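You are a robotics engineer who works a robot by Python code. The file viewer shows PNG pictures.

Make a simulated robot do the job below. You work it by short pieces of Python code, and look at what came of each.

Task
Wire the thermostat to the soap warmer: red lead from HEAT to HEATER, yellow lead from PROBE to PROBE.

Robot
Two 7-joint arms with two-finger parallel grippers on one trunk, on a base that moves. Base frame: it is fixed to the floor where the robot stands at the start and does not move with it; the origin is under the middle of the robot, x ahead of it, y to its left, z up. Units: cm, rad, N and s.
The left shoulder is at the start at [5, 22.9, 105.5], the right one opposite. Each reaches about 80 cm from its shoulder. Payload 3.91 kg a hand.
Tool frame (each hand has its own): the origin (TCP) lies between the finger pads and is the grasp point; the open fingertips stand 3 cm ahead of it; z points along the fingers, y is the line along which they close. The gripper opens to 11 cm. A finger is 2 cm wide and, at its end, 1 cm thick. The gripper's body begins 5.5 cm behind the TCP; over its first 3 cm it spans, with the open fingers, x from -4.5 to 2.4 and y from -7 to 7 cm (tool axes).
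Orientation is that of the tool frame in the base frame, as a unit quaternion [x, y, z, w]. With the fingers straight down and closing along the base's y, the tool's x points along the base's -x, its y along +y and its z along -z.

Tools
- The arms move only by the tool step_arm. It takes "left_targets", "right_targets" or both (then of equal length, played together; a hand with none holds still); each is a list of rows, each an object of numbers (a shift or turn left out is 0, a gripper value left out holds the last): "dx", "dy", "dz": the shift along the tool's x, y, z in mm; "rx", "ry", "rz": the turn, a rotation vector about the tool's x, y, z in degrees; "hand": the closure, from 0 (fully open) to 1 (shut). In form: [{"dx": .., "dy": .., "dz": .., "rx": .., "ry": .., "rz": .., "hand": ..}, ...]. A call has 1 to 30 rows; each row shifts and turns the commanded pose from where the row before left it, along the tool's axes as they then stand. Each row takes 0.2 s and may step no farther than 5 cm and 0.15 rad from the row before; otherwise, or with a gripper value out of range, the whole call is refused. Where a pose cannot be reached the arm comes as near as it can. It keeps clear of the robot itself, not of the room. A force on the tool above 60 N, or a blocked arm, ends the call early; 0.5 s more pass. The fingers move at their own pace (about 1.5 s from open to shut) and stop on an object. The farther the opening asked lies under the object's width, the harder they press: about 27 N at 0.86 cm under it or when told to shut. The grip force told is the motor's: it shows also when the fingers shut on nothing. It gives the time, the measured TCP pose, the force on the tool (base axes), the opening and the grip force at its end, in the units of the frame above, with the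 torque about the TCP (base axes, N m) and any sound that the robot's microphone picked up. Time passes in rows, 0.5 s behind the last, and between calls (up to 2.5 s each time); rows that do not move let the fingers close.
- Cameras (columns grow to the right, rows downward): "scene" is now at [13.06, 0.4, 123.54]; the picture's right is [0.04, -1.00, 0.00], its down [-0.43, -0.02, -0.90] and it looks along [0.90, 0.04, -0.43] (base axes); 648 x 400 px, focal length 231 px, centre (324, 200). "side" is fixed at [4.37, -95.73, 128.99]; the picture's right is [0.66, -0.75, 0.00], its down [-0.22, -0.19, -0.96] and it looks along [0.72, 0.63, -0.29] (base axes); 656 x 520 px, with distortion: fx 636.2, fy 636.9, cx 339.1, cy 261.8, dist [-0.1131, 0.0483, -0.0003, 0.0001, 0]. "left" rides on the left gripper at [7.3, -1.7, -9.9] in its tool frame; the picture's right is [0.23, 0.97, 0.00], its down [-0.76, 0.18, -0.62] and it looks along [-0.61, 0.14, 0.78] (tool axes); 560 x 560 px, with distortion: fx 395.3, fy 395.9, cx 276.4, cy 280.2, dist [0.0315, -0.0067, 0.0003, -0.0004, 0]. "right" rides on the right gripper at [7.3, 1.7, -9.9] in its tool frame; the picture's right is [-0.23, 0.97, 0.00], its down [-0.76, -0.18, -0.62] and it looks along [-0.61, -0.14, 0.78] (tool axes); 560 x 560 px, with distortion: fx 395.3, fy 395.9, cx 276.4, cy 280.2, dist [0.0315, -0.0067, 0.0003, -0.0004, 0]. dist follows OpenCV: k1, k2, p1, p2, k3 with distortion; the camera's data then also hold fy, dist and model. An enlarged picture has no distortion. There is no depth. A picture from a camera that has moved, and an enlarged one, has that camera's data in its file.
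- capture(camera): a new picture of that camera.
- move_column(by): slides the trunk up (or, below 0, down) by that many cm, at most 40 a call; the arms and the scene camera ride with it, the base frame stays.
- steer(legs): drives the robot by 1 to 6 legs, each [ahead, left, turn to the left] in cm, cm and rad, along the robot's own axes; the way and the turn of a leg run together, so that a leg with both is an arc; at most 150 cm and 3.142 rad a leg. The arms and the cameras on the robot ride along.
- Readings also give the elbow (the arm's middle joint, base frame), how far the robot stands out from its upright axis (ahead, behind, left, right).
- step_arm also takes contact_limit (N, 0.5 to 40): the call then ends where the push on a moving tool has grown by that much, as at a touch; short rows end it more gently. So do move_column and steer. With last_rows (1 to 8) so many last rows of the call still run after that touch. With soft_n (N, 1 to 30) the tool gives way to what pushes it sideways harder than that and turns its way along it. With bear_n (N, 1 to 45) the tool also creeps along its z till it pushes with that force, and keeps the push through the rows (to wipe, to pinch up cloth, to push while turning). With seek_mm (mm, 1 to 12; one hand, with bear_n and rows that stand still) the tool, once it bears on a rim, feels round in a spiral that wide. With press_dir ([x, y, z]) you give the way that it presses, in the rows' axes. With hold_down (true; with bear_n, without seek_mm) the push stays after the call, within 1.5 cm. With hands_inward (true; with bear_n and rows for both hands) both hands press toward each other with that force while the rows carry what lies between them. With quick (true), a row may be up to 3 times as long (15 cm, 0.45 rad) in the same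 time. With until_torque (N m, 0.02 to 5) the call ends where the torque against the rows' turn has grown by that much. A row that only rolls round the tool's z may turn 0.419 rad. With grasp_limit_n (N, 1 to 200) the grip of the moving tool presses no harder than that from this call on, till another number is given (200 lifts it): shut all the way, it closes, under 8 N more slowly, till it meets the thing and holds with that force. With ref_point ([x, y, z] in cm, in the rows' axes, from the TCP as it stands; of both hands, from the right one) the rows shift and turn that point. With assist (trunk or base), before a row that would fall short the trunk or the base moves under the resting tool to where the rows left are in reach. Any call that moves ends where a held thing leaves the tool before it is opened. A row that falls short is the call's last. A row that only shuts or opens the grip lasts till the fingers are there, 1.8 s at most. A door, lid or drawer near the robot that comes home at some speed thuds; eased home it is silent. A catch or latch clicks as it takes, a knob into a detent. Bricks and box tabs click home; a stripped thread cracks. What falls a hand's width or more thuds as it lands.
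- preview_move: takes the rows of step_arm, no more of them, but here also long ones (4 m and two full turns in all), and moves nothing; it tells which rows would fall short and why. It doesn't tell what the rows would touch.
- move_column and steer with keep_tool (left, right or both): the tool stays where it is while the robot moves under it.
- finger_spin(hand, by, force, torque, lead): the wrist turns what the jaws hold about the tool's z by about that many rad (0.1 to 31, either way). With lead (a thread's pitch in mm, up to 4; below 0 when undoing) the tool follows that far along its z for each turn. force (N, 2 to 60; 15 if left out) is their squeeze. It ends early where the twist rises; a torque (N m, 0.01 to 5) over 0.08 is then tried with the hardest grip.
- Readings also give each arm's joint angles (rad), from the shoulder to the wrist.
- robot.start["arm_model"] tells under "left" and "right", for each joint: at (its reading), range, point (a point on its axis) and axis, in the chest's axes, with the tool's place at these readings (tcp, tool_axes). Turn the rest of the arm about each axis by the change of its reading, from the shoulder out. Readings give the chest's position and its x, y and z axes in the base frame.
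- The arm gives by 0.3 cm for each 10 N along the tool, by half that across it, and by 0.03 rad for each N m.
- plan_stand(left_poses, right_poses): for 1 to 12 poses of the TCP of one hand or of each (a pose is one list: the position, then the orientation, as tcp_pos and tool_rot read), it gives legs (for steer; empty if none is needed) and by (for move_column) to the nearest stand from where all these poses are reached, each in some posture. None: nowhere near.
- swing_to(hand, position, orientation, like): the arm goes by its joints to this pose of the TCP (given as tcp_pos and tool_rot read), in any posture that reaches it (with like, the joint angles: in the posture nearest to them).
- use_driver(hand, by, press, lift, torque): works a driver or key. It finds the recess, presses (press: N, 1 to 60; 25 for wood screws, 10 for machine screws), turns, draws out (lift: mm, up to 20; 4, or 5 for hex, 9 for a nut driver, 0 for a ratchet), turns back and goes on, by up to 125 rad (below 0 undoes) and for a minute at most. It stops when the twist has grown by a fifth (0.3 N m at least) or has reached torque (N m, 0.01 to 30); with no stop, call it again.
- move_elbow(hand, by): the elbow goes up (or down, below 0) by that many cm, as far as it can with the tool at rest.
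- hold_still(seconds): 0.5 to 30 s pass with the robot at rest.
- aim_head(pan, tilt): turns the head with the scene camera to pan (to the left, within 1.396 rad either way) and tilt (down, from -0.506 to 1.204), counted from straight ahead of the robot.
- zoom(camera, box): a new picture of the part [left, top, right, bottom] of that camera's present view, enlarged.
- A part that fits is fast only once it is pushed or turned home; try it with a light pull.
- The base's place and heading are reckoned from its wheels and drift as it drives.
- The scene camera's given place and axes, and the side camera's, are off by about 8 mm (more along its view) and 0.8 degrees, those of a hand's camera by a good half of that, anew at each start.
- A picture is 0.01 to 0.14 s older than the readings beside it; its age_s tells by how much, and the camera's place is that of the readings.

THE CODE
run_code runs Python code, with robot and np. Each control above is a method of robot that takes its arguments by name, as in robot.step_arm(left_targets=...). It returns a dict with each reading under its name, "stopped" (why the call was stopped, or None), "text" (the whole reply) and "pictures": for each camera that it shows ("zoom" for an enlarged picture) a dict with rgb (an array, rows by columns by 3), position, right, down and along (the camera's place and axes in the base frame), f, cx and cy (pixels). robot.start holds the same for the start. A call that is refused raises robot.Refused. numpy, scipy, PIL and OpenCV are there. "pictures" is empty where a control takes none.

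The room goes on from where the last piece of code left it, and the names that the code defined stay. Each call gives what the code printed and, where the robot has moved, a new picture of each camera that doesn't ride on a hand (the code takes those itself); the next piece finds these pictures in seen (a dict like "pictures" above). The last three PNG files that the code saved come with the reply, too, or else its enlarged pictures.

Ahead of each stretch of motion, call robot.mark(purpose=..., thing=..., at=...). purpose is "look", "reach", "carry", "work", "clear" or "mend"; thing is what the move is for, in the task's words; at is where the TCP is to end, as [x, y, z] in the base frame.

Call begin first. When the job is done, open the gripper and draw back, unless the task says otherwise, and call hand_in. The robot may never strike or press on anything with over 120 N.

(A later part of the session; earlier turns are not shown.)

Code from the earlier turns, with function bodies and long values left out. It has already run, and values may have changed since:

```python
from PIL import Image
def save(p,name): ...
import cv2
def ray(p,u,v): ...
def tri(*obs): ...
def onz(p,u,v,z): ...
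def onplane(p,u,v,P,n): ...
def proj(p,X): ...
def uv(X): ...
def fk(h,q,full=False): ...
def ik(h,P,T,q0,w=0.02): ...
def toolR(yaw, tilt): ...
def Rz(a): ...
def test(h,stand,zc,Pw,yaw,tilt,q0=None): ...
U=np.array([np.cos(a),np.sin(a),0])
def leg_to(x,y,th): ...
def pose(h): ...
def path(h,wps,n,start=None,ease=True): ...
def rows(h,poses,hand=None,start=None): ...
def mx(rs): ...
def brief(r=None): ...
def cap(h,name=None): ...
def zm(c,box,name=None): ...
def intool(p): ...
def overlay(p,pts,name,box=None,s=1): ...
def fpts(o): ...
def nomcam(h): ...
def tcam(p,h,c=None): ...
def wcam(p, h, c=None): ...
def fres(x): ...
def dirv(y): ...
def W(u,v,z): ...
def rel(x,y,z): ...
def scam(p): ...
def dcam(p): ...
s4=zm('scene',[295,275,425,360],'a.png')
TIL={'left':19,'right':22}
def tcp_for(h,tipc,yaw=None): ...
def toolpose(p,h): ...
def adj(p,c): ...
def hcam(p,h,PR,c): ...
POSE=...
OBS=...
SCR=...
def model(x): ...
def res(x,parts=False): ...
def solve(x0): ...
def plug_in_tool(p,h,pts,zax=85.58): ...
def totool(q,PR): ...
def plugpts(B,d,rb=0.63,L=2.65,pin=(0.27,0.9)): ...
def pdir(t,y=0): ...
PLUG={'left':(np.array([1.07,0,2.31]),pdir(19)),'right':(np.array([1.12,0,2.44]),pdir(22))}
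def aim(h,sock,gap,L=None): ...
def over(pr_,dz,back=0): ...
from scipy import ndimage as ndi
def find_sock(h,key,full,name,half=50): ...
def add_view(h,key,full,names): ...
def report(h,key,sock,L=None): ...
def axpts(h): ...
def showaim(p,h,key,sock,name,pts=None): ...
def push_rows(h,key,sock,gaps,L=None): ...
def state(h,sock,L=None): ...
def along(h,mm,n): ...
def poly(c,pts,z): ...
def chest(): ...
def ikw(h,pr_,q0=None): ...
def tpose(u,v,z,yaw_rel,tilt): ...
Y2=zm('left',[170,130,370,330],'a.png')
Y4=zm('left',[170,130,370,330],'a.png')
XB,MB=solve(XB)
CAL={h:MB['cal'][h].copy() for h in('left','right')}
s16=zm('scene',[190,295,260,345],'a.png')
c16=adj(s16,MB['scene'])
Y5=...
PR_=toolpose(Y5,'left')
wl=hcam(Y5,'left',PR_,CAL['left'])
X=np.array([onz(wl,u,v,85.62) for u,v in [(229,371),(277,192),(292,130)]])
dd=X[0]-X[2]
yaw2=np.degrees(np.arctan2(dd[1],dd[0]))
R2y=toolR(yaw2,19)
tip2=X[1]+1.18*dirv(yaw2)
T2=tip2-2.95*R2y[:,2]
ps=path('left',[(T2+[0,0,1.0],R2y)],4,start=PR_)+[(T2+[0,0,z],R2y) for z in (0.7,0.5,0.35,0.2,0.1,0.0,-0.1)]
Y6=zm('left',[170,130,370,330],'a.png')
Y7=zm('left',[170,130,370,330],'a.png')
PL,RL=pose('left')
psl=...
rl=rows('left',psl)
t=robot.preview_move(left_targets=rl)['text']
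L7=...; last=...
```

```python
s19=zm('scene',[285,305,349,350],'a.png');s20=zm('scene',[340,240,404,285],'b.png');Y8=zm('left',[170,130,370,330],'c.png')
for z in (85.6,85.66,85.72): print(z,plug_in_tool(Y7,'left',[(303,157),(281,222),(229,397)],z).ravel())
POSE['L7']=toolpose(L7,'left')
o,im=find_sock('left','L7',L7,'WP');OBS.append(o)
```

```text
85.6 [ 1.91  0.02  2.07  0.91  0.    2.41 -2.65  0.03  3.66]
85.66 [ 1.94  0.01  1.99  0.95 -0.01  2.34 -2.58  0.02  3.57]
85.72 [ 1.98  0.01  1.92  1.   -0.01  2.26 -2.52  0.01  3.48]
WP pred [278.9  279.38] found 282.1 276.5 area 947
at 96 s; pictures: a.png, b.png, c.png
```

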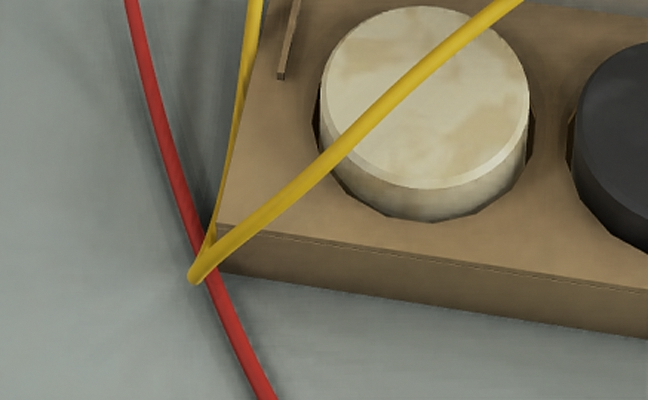

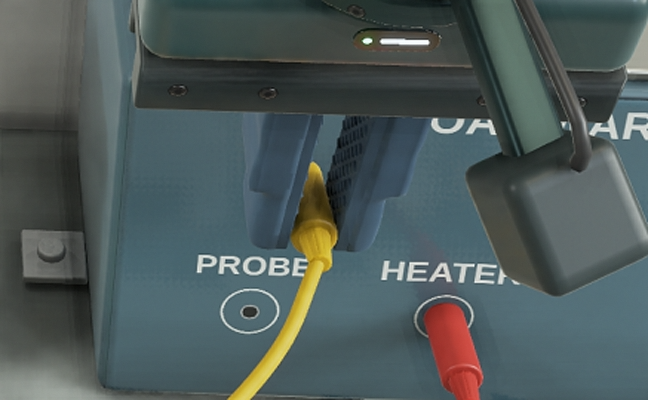

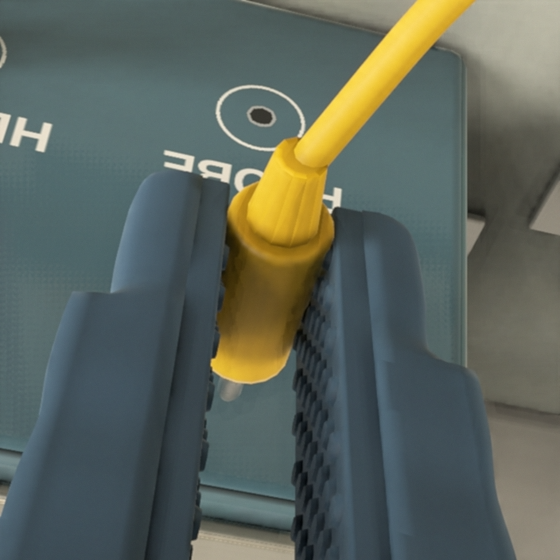

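```python
OBS.append(('scene',None,s20,'WP',249,312))
SCR+=[('scene','L7',s20,3,177,90),('scene','L7',s20,2,267,93)]
XB,MB=solve(XB);CAL={h:MB['cal'][h].copy() for h in('left','right')}
ct=totool(adj(s20,MB['scene']),MB['pose']['L7'])
print(tri((tcam(Y8,'left'),303,157),(ct,320,262)),tri((tcam(Y8,'left'),281,222),(ct,315,239)))
PLUG['left']=(np.array([0.95,0,2.35]),pdir(19));YL=3.85
report('left','L7','WP',YL)
sl=MB['pose']['L7'];gl=aim('left','WP',0.7,YL)
rl=rows('left',path('left',[over(gl,4.5,0.4),gl],8,start=sl),start=sl);print(mx(rl))
print(robot.preview_move(left_targets=rows('left',[gl,aim('left','WP',-2,YL)]))['text'])
last=robot.step_arm(left_targets=rl,contact_limit=4);brief()
L8=cap('left','a.png');Lz=zm('left',[205,225,305,325],'b.png');s21=zm('scene',[240,235,440,365],'c.png')
```

```text
HEAT [ 90.62 -17.34  88.83]
TP [ 90.6  -22.12  88.83]
HEATER [ 90.59 -40.92  88.79]
WP [ 90.61 -34.91  88.79]
yaw -23.161085757656405 -23.122715153263158 sig [0.08 0.04 0.11 0.16] [0.09 0.05 0.11 0.17]
cal [-0.359, 0.524, 0.96, 0.005, -0.0, -0.004, 0.233, 0.024, -0.214, -0.002, 0.002, 0.005, 0.954, 0.1, 2.981]
scene [-0.026, -0.444, -0.732, 0.007, 0.007, -0.021] side [0.248, -0.218, -0.464, 0.002, 0.012, -0.0] scr [ 2.34 -6.45  2.51  4.59] [4.78 6.37 3.64 6.16] [ 6.02 11.99]
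(array([ 2.03, -0.  ,  1.76]), [0.02, 0.02]) (array([ 1.09, -0.03,  2.14]), [0.03, 0.03])
left socket - pin tip (u,v,z) [ 2.29  0.07 -8.38] pin yaw -23.22 pitch 0.23
(np.float64(12.6), np.float64(0.09))
every row is in reach
t 100.2 stopped None
left [ 65.76 -65.69  91.32] [0.199, 0.967, -0.029, 0.159] F [0.0, 0.3, 0.7] T [0.01, -0.01, -0.02] open 1.09 27.1 q [1.475, -0.182, -1.653, 0.871, 1.243, -1.318, 1.129]
right [ 48.25 -80.32 108.65] [0.198, 0.962, -0.036, 0.185] F [0.5, 0.2, 0.2] T [0.01, 0.02, -0.04] open 2.59 0.1 q [1.698, 1.136, -1.372, 1.946, -1.674, 1.573, -2.36]
at 100 s; pictures: scene, side, a.png, b.png, c.png
```

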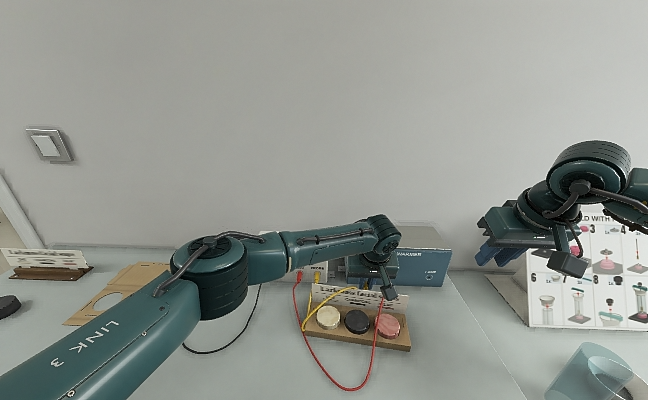

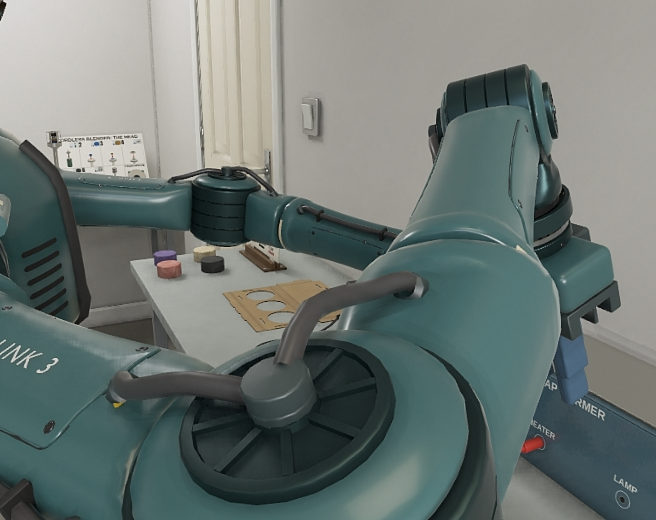

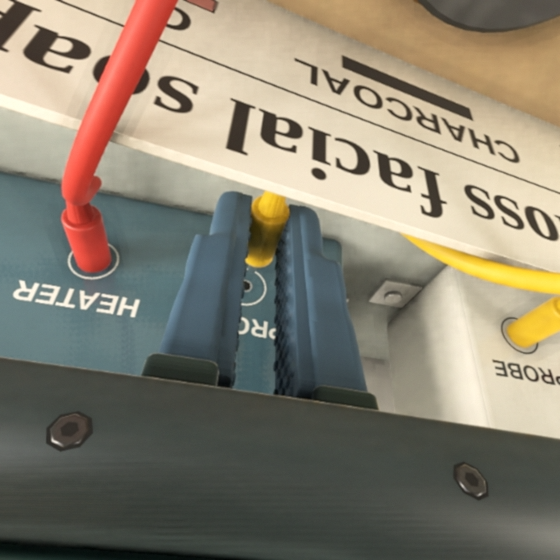

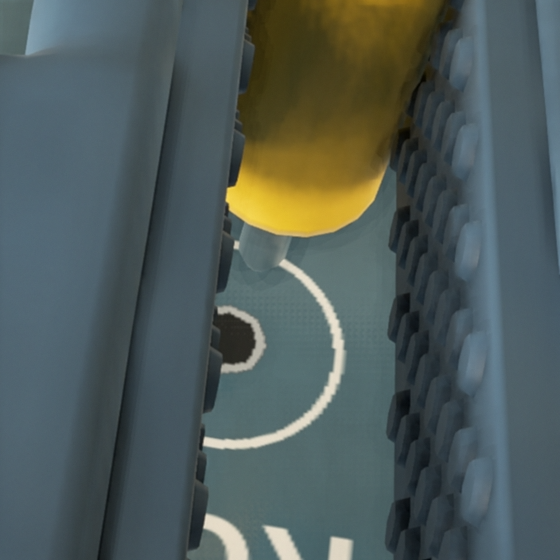

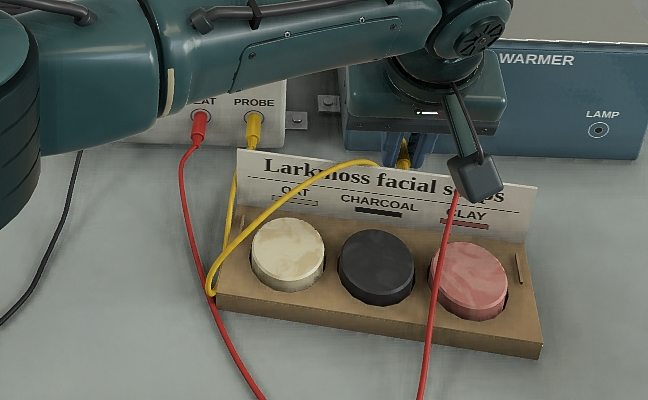

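```python
R9=cap('right','a.png');PR9=toolpose(R9,'right');c=proj(hcam(R9,'right',PR9,CAL['right']),MB['pt']['WP']);print(c)
def width(p):
    im=p['rgb'].astype(float);m=ndi.gaussian_filter((im[...,0]-im[...,2])/(im[...,0]+im[...,2]+10),0.7)
    out=[]
    for v in range(195,260,5):
        row=m[v,200:360];ix=np.where(row>0.25)[0]
        if len(ix): out.append((v,200+ix[0],200+ix[-1],ix[-1]-ix[0]))
    return out
print(width(Y4));print(width(Y8))
Image.fromarray(np.hstack([cv2.resize(p['rgb'][120:430,190:360],None,fx=3,fy=3,interpolation=cv2.INTER_CUBIC) for p in (Y2,Y6)])).save('b.png')
if 0<c[0]<560 and 0<c[1]<560:
    x_=min(max(c[0]-50,0),460);y_=min(max(c[1]-50,0),460);R9z=zm('right',[x_,y_,x_+100,y_+100],'c.png')
```

```text
[536.31 107.08]
[(195, np.int64(242), np.int64(321), np.int64(79)), (200, np.int64(236), np.int64(320), np.int64(84)), (205, np.int64(232), np.int64(320), np.int64(88)), (210, np.int64(229), np.int64(321), np.int64(92)), (215, np.int64(228), np.int64(325), np.int64(97)), (220, np.int64(227), np.int64(331), np.int64(104)), (225, np.int64(227), np.int64(332), np.int64(105)), (230, np.int64(227), np.int64(333), np.int64(106)), (235, np.int64(227), np.int64(333), np.int64(106)), (240, np.int64(227), np.int64(333), np.int64(106)), (245, np.int64(229), np.int64(329), np.int64(100)), (250, np.int64(230), np.int64(325), np.int64(95)), (255, np.int64(229), np.int64(324), np.int64(95))]
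[(195, np.int64(235), np.int64(322), np.int64(87)), (200, np.int64(232), np.int64(322), np.int64(90)), (205, np.int64(229), np.int64(324), np.int64(95)), (210, np.int64(227), np.int64(327), np.int64(100)), (215, np.int64(227), np.int64(331), np.int64(104)), (220, np.int64(227), np.int64(334), np.int64(107)), (225, np.int64(227), np.int64(334), np.int64(107)), (230, np.int64(227), np.int64(334), np.int64(107)), (235, np.int64(226), np.int64(334), np.int64(108)), (240, np.int64(226), np.int64(332), np.int64(106)), (245, np.int64(228), np.int64(331), np.int64(103)), (250, np.int64(230), np.int64(327), np.int64(97)), (255, np.int64(229), np.int64(324), np.int64(95))]
at 100 s; pictures: a.png, b.png, c.png
```

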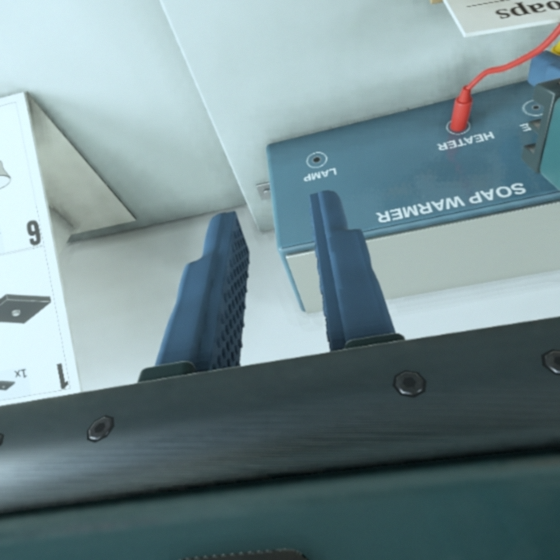

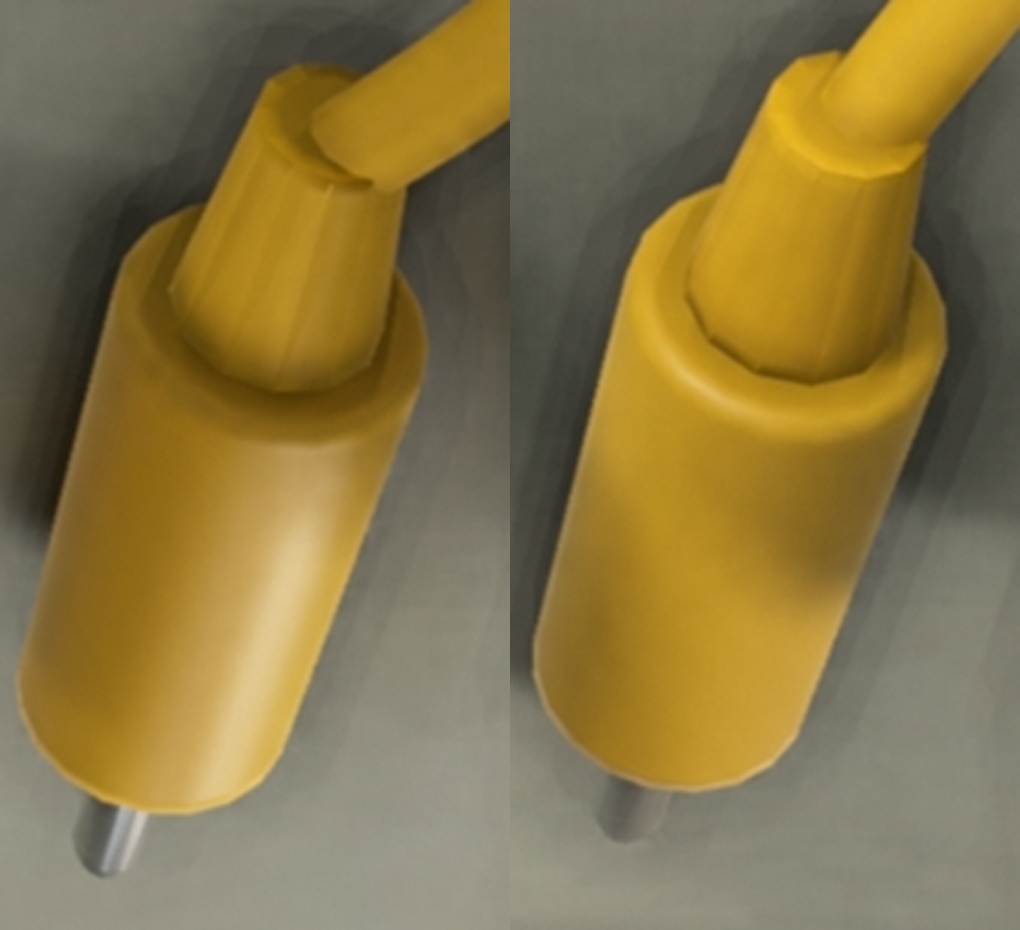

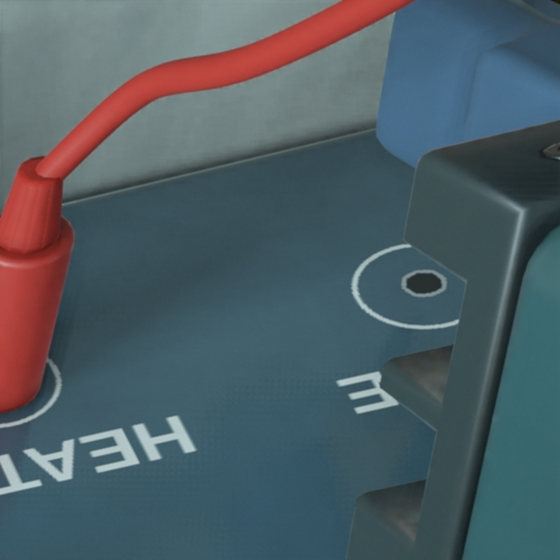

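```python
TIL['left']=20.5;PLUG['left']=(np.array([0.98,0,2.30]),pdir(20.5));YL=3.85
POSE['L8']=toolpose(L8,'left');OBS.append(('left','L8',Lz,'WP',229,341))
POSE['R9']=PR9;OBS.append(('right','R9',R9z,'WP',424,283))
s22=zm('scene',[335,250,399,300]);
XB,MB=solve(XB);CAL={h:MB['cal'][h].copy() for h in('left','right')}
print(res(XB,True)[0][-4:]);report('left','L8','WP',YL)
B,d=PLUG['left'];showaim(Lz,'left','L8','WP','b.png',[B+s_*d for s_ in (3.3,3.6,3.85,4.2,4.55,4.9)])
P_,R_=MB['pose']['L8'];overlay(adj(s22,MB['scene']),[P_+R_@x for x in MB['scr']]+[P_+R_@x for x in plugpts(B,d,L=2.5,pin=(0.17,1.35))],'c.png',[0,0,648,400],1.5)
```

```text
HEAT [ 90.62 -17.34  88.83]
TP [ 90.6  -22.12  88.83]
HEATER [ 90.6  -40.92  88.79]
WP [ 90.61 -34.91  88.79]
yaw -23.15958721257511 -23.12029336451711 sig [0.08 0.04 0.11 0.16] [0.09 0.04 0.11 0.17]
cal [-0.358, 0.524, 0.961, 0.005, -0.0, -0.004, 0.234, 0.022, -0.213, -0.002, 0.002, 0.005, 0.954, 0.101, 2.982]
scene [-0.023, -0.439, -0.731, 0.007, 0.007, -0.021] side [0.255, -0.226, -0.459, 0.002, 0.012, -0.0] scr [ 2.34 -6.45  2.51  4.59] [4.78 6.37 3.64 6.16] [ 6.02 11.99]
[-0.   -0.04  0.02 -0.01]
left socket - pin tip (u,v,z) [ 0.84 -0.07  0.18] pin yaw -23.18 pitch -1.93
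at 100 s; pictures: b.png, c.png
```

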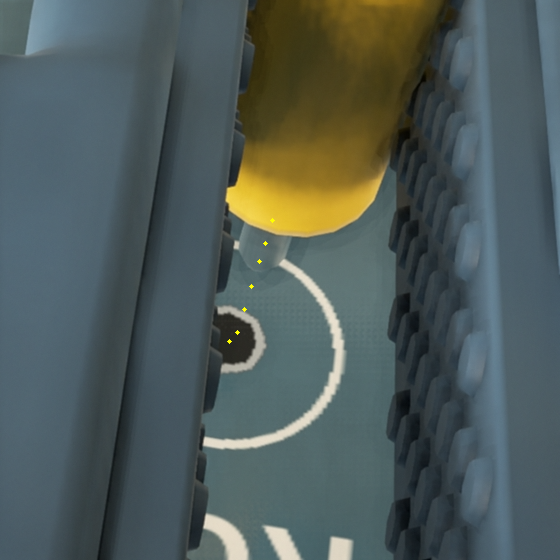

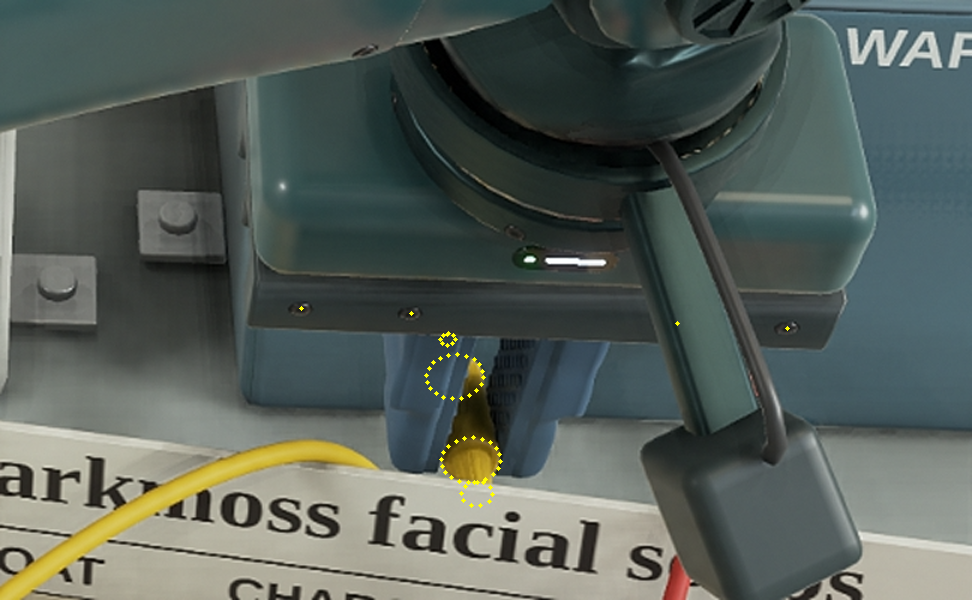

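```python
robot.mark(purpose='work',thing='yellow lead into warmer PROBE',at=[float(x) for x in aim('left','WP',-1.5,YL)[0]])
rs=push_rows('left','L8','WP',[0.6,0.35,0.2,0.05,-0.1,-0.25,-0.45,-0.65,-0.8],YL)
last=robot.step_arm(left_targets=rs,contact_limit=7);print(last['stopped'],last['text'][-40:]);state('left','WP',YL)
if last['stopped'] is None:
    last=robot.step_arm(left_targets=along('left',1.5,5)+along('left',1.0,3),contact_limit=20);print(last['stopped'],last['text'][-40:]);state('left','WP',YL)
Lz=zm('left',[170,130,370,330],'a.png')
```

```text
None 002, 1.0]]
head pan, tilt: [0.04, 0.447]
left socket - tip [-0.59 -0.09  0.01] F uvz [-3.79  1.   -0.5 ]
None ead pan, tilt: [0.04, 0.447]
heard: snap
left socket - tip [-1.34 -0.06  0.  ] F uvz [-10.45   4.15  -2.4 ]
at 105 s; pictures: scene, side, a.png
```

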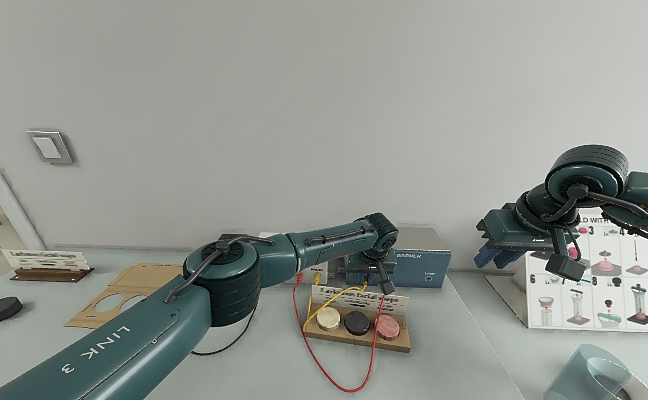

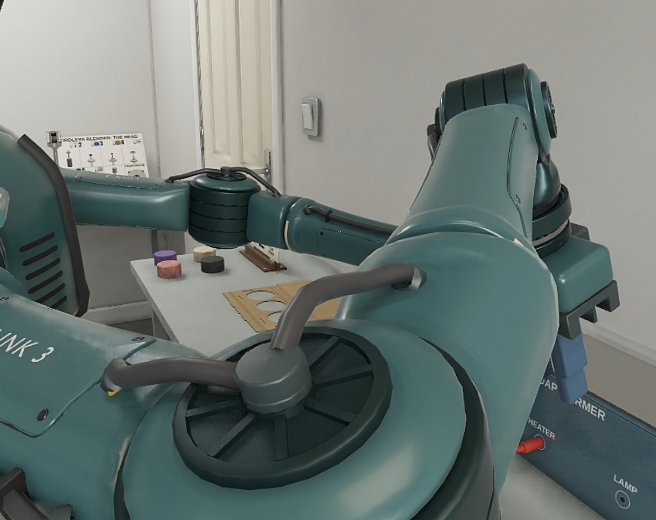

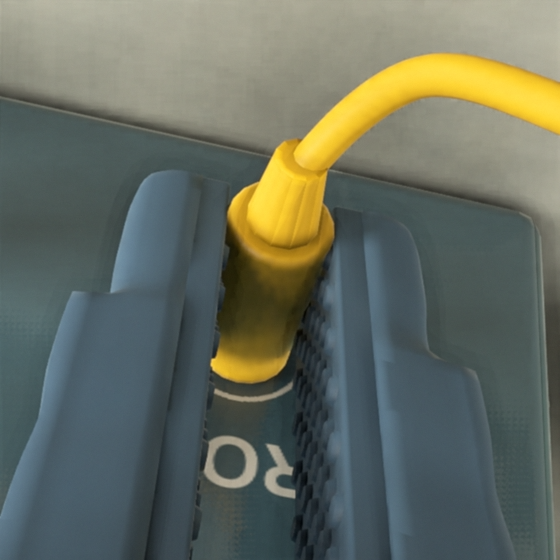

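```python
last=robot.step_arm(left_targets=along('left',-1.8,3)+[{},{}]);state('left','WP',YL);print(last['text'][-40:])
Lz=zm('left',[170,130,370,330],'a.png')
```

```text
left socket - tip [-1.42 -0.03 -0.01] F uvz [ 2.08  0.23 -0.1 ]
002, 1.0]]
head pan, tilt: [0.04, 0.447]
at 106 s; pictures: scene, side, a.png
```

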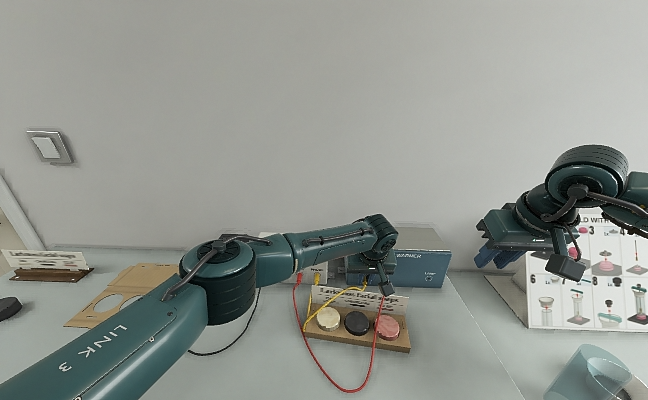

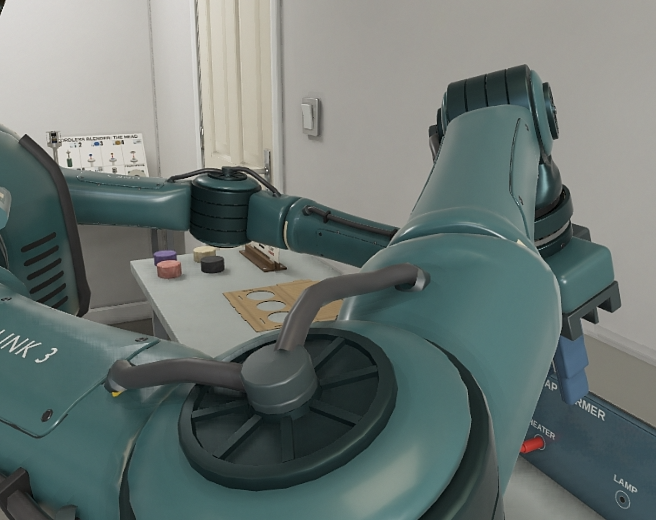

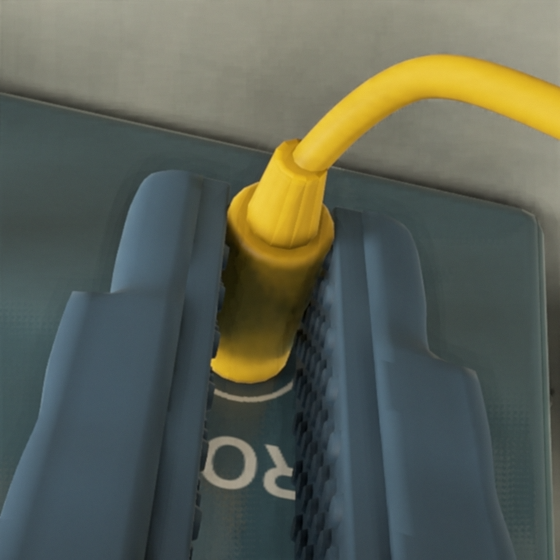

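```python
PL,RL=pose('left')
end=tpose(72,-2,106,0,19)
psl=path('left',[(PL+[0,0,4.5]-0.3*U,RL),tpose(85,-31,100,0,19),end],16)
rl=rows('left',psl,hand=[0.77]*6+[0.0]*10);rr=[dict(hand=0.76)]*6+[dict(hand=0.0)]*10;print(mx(rl))
t=robot.preview_move(left_targets=rl)['text'];print(t)
if 'every row' in t:
    robot.mark(purpose='clear',thing='yellow lead',at=[float(x) for x in end[0]])
    last=robot.step_arm(left_targets=[dict(hand=0.77)]);print(last['left_opening'])
    last=robot.step_arm(left_targets=rl,right_targets=rr);brief();print(last['text'][-60:])
    f1_=zm('scene',[250,245,340,300],'a.png');f2_=zm('scene',[335,245,425,300],'b.png');f3_=zm('scene',[170,225,460,400],'c.png')
```

```text
(np.float64(33.5), np.float64(0.65))
every row is in reach
2.59
t 110.0 stopped None
left [ 64.38 -29.68 108.96] [0.199, 0.967, -0.031, 0.159] F [0.2, 0.2, -0.4] T [0.0, 0.01, 0.01] open 10.99 0.1 q [1.745, 1.035, -1.358, 2.152, 1.55, -1.688, 1.121]
right [ 48.06 -80.35 108.57] [0.197, 0.962, -0.034, 0.186] F [0.5, -0.1, -0.2] T [0.0, -0.01, -0.02] open 10.98 0.0 q [1.681, 1.134, -1.349, 1.943, -1.676, 1.58, -2.363]
0.9121, 0.0], [0.0, 0.0, 1.0]]
head pan, tilt: [0.04, 0.447]
at 110 s; pictures: scene, side, a.png, b.png, c.png
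```

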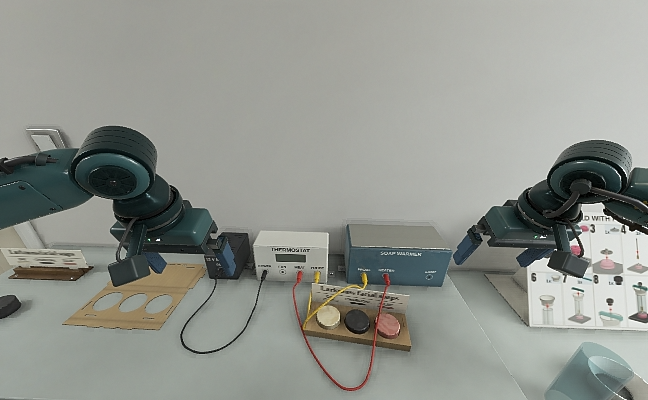

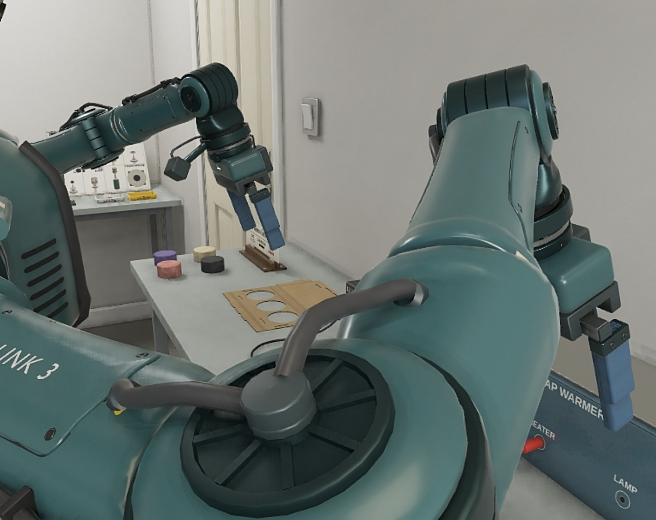

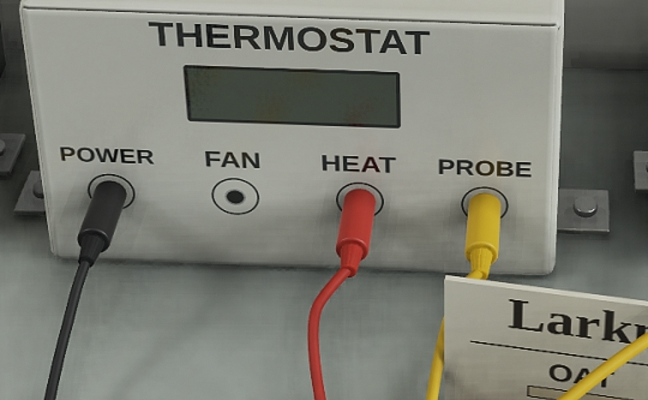

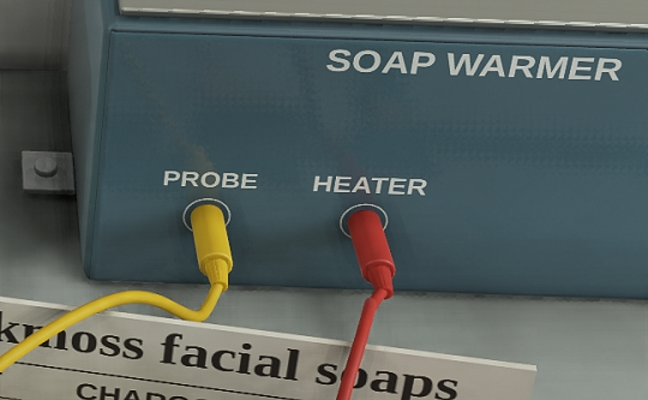

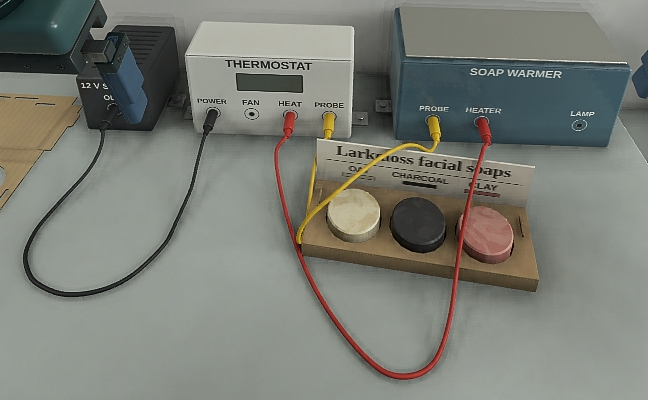

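```python
c=adj(f3_,MB['scene']);c4=adj(s4,MB['scene'])
print('display corners now',uv(onz(c,303,254,85)),uv(onz(c,537,291,85)),'before',uv(onz(c4,66,290,85)),uv(onz(c4,559,367,85)))
g1=zm('scene',[195,250,285,305],'a.png');g2=cap('left','b.png')
```

```text
display corners now [ 75.38 -20.29  85.  ] [ 72.53 -42.72  85.  ] before [ 75.2  -20.19  85.  ] [ 72.41 -42.66  85.  ]
at 110 s; pictures: a.png, b.png
```

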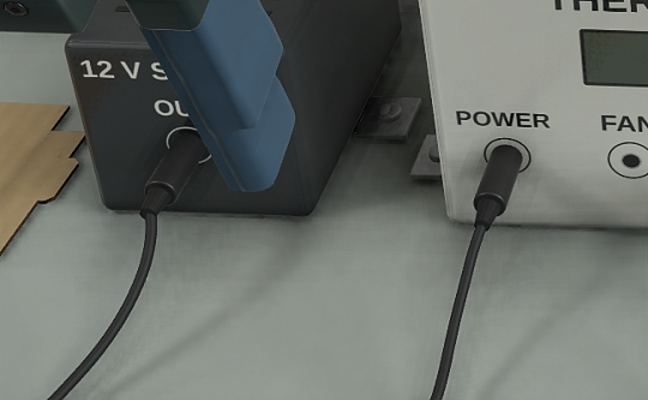

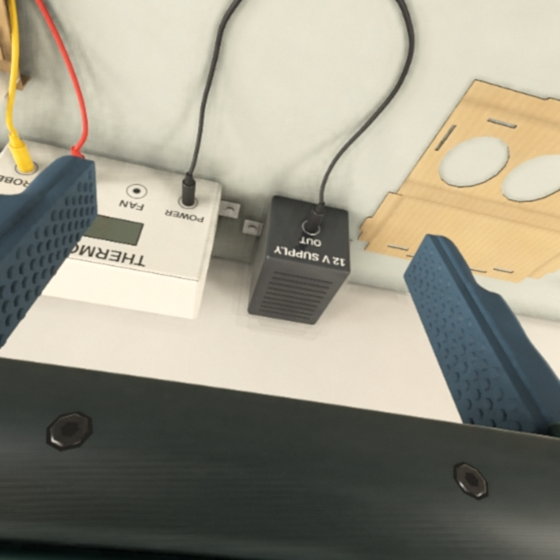

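Request:
hand_in()

```text
Handed in.
```

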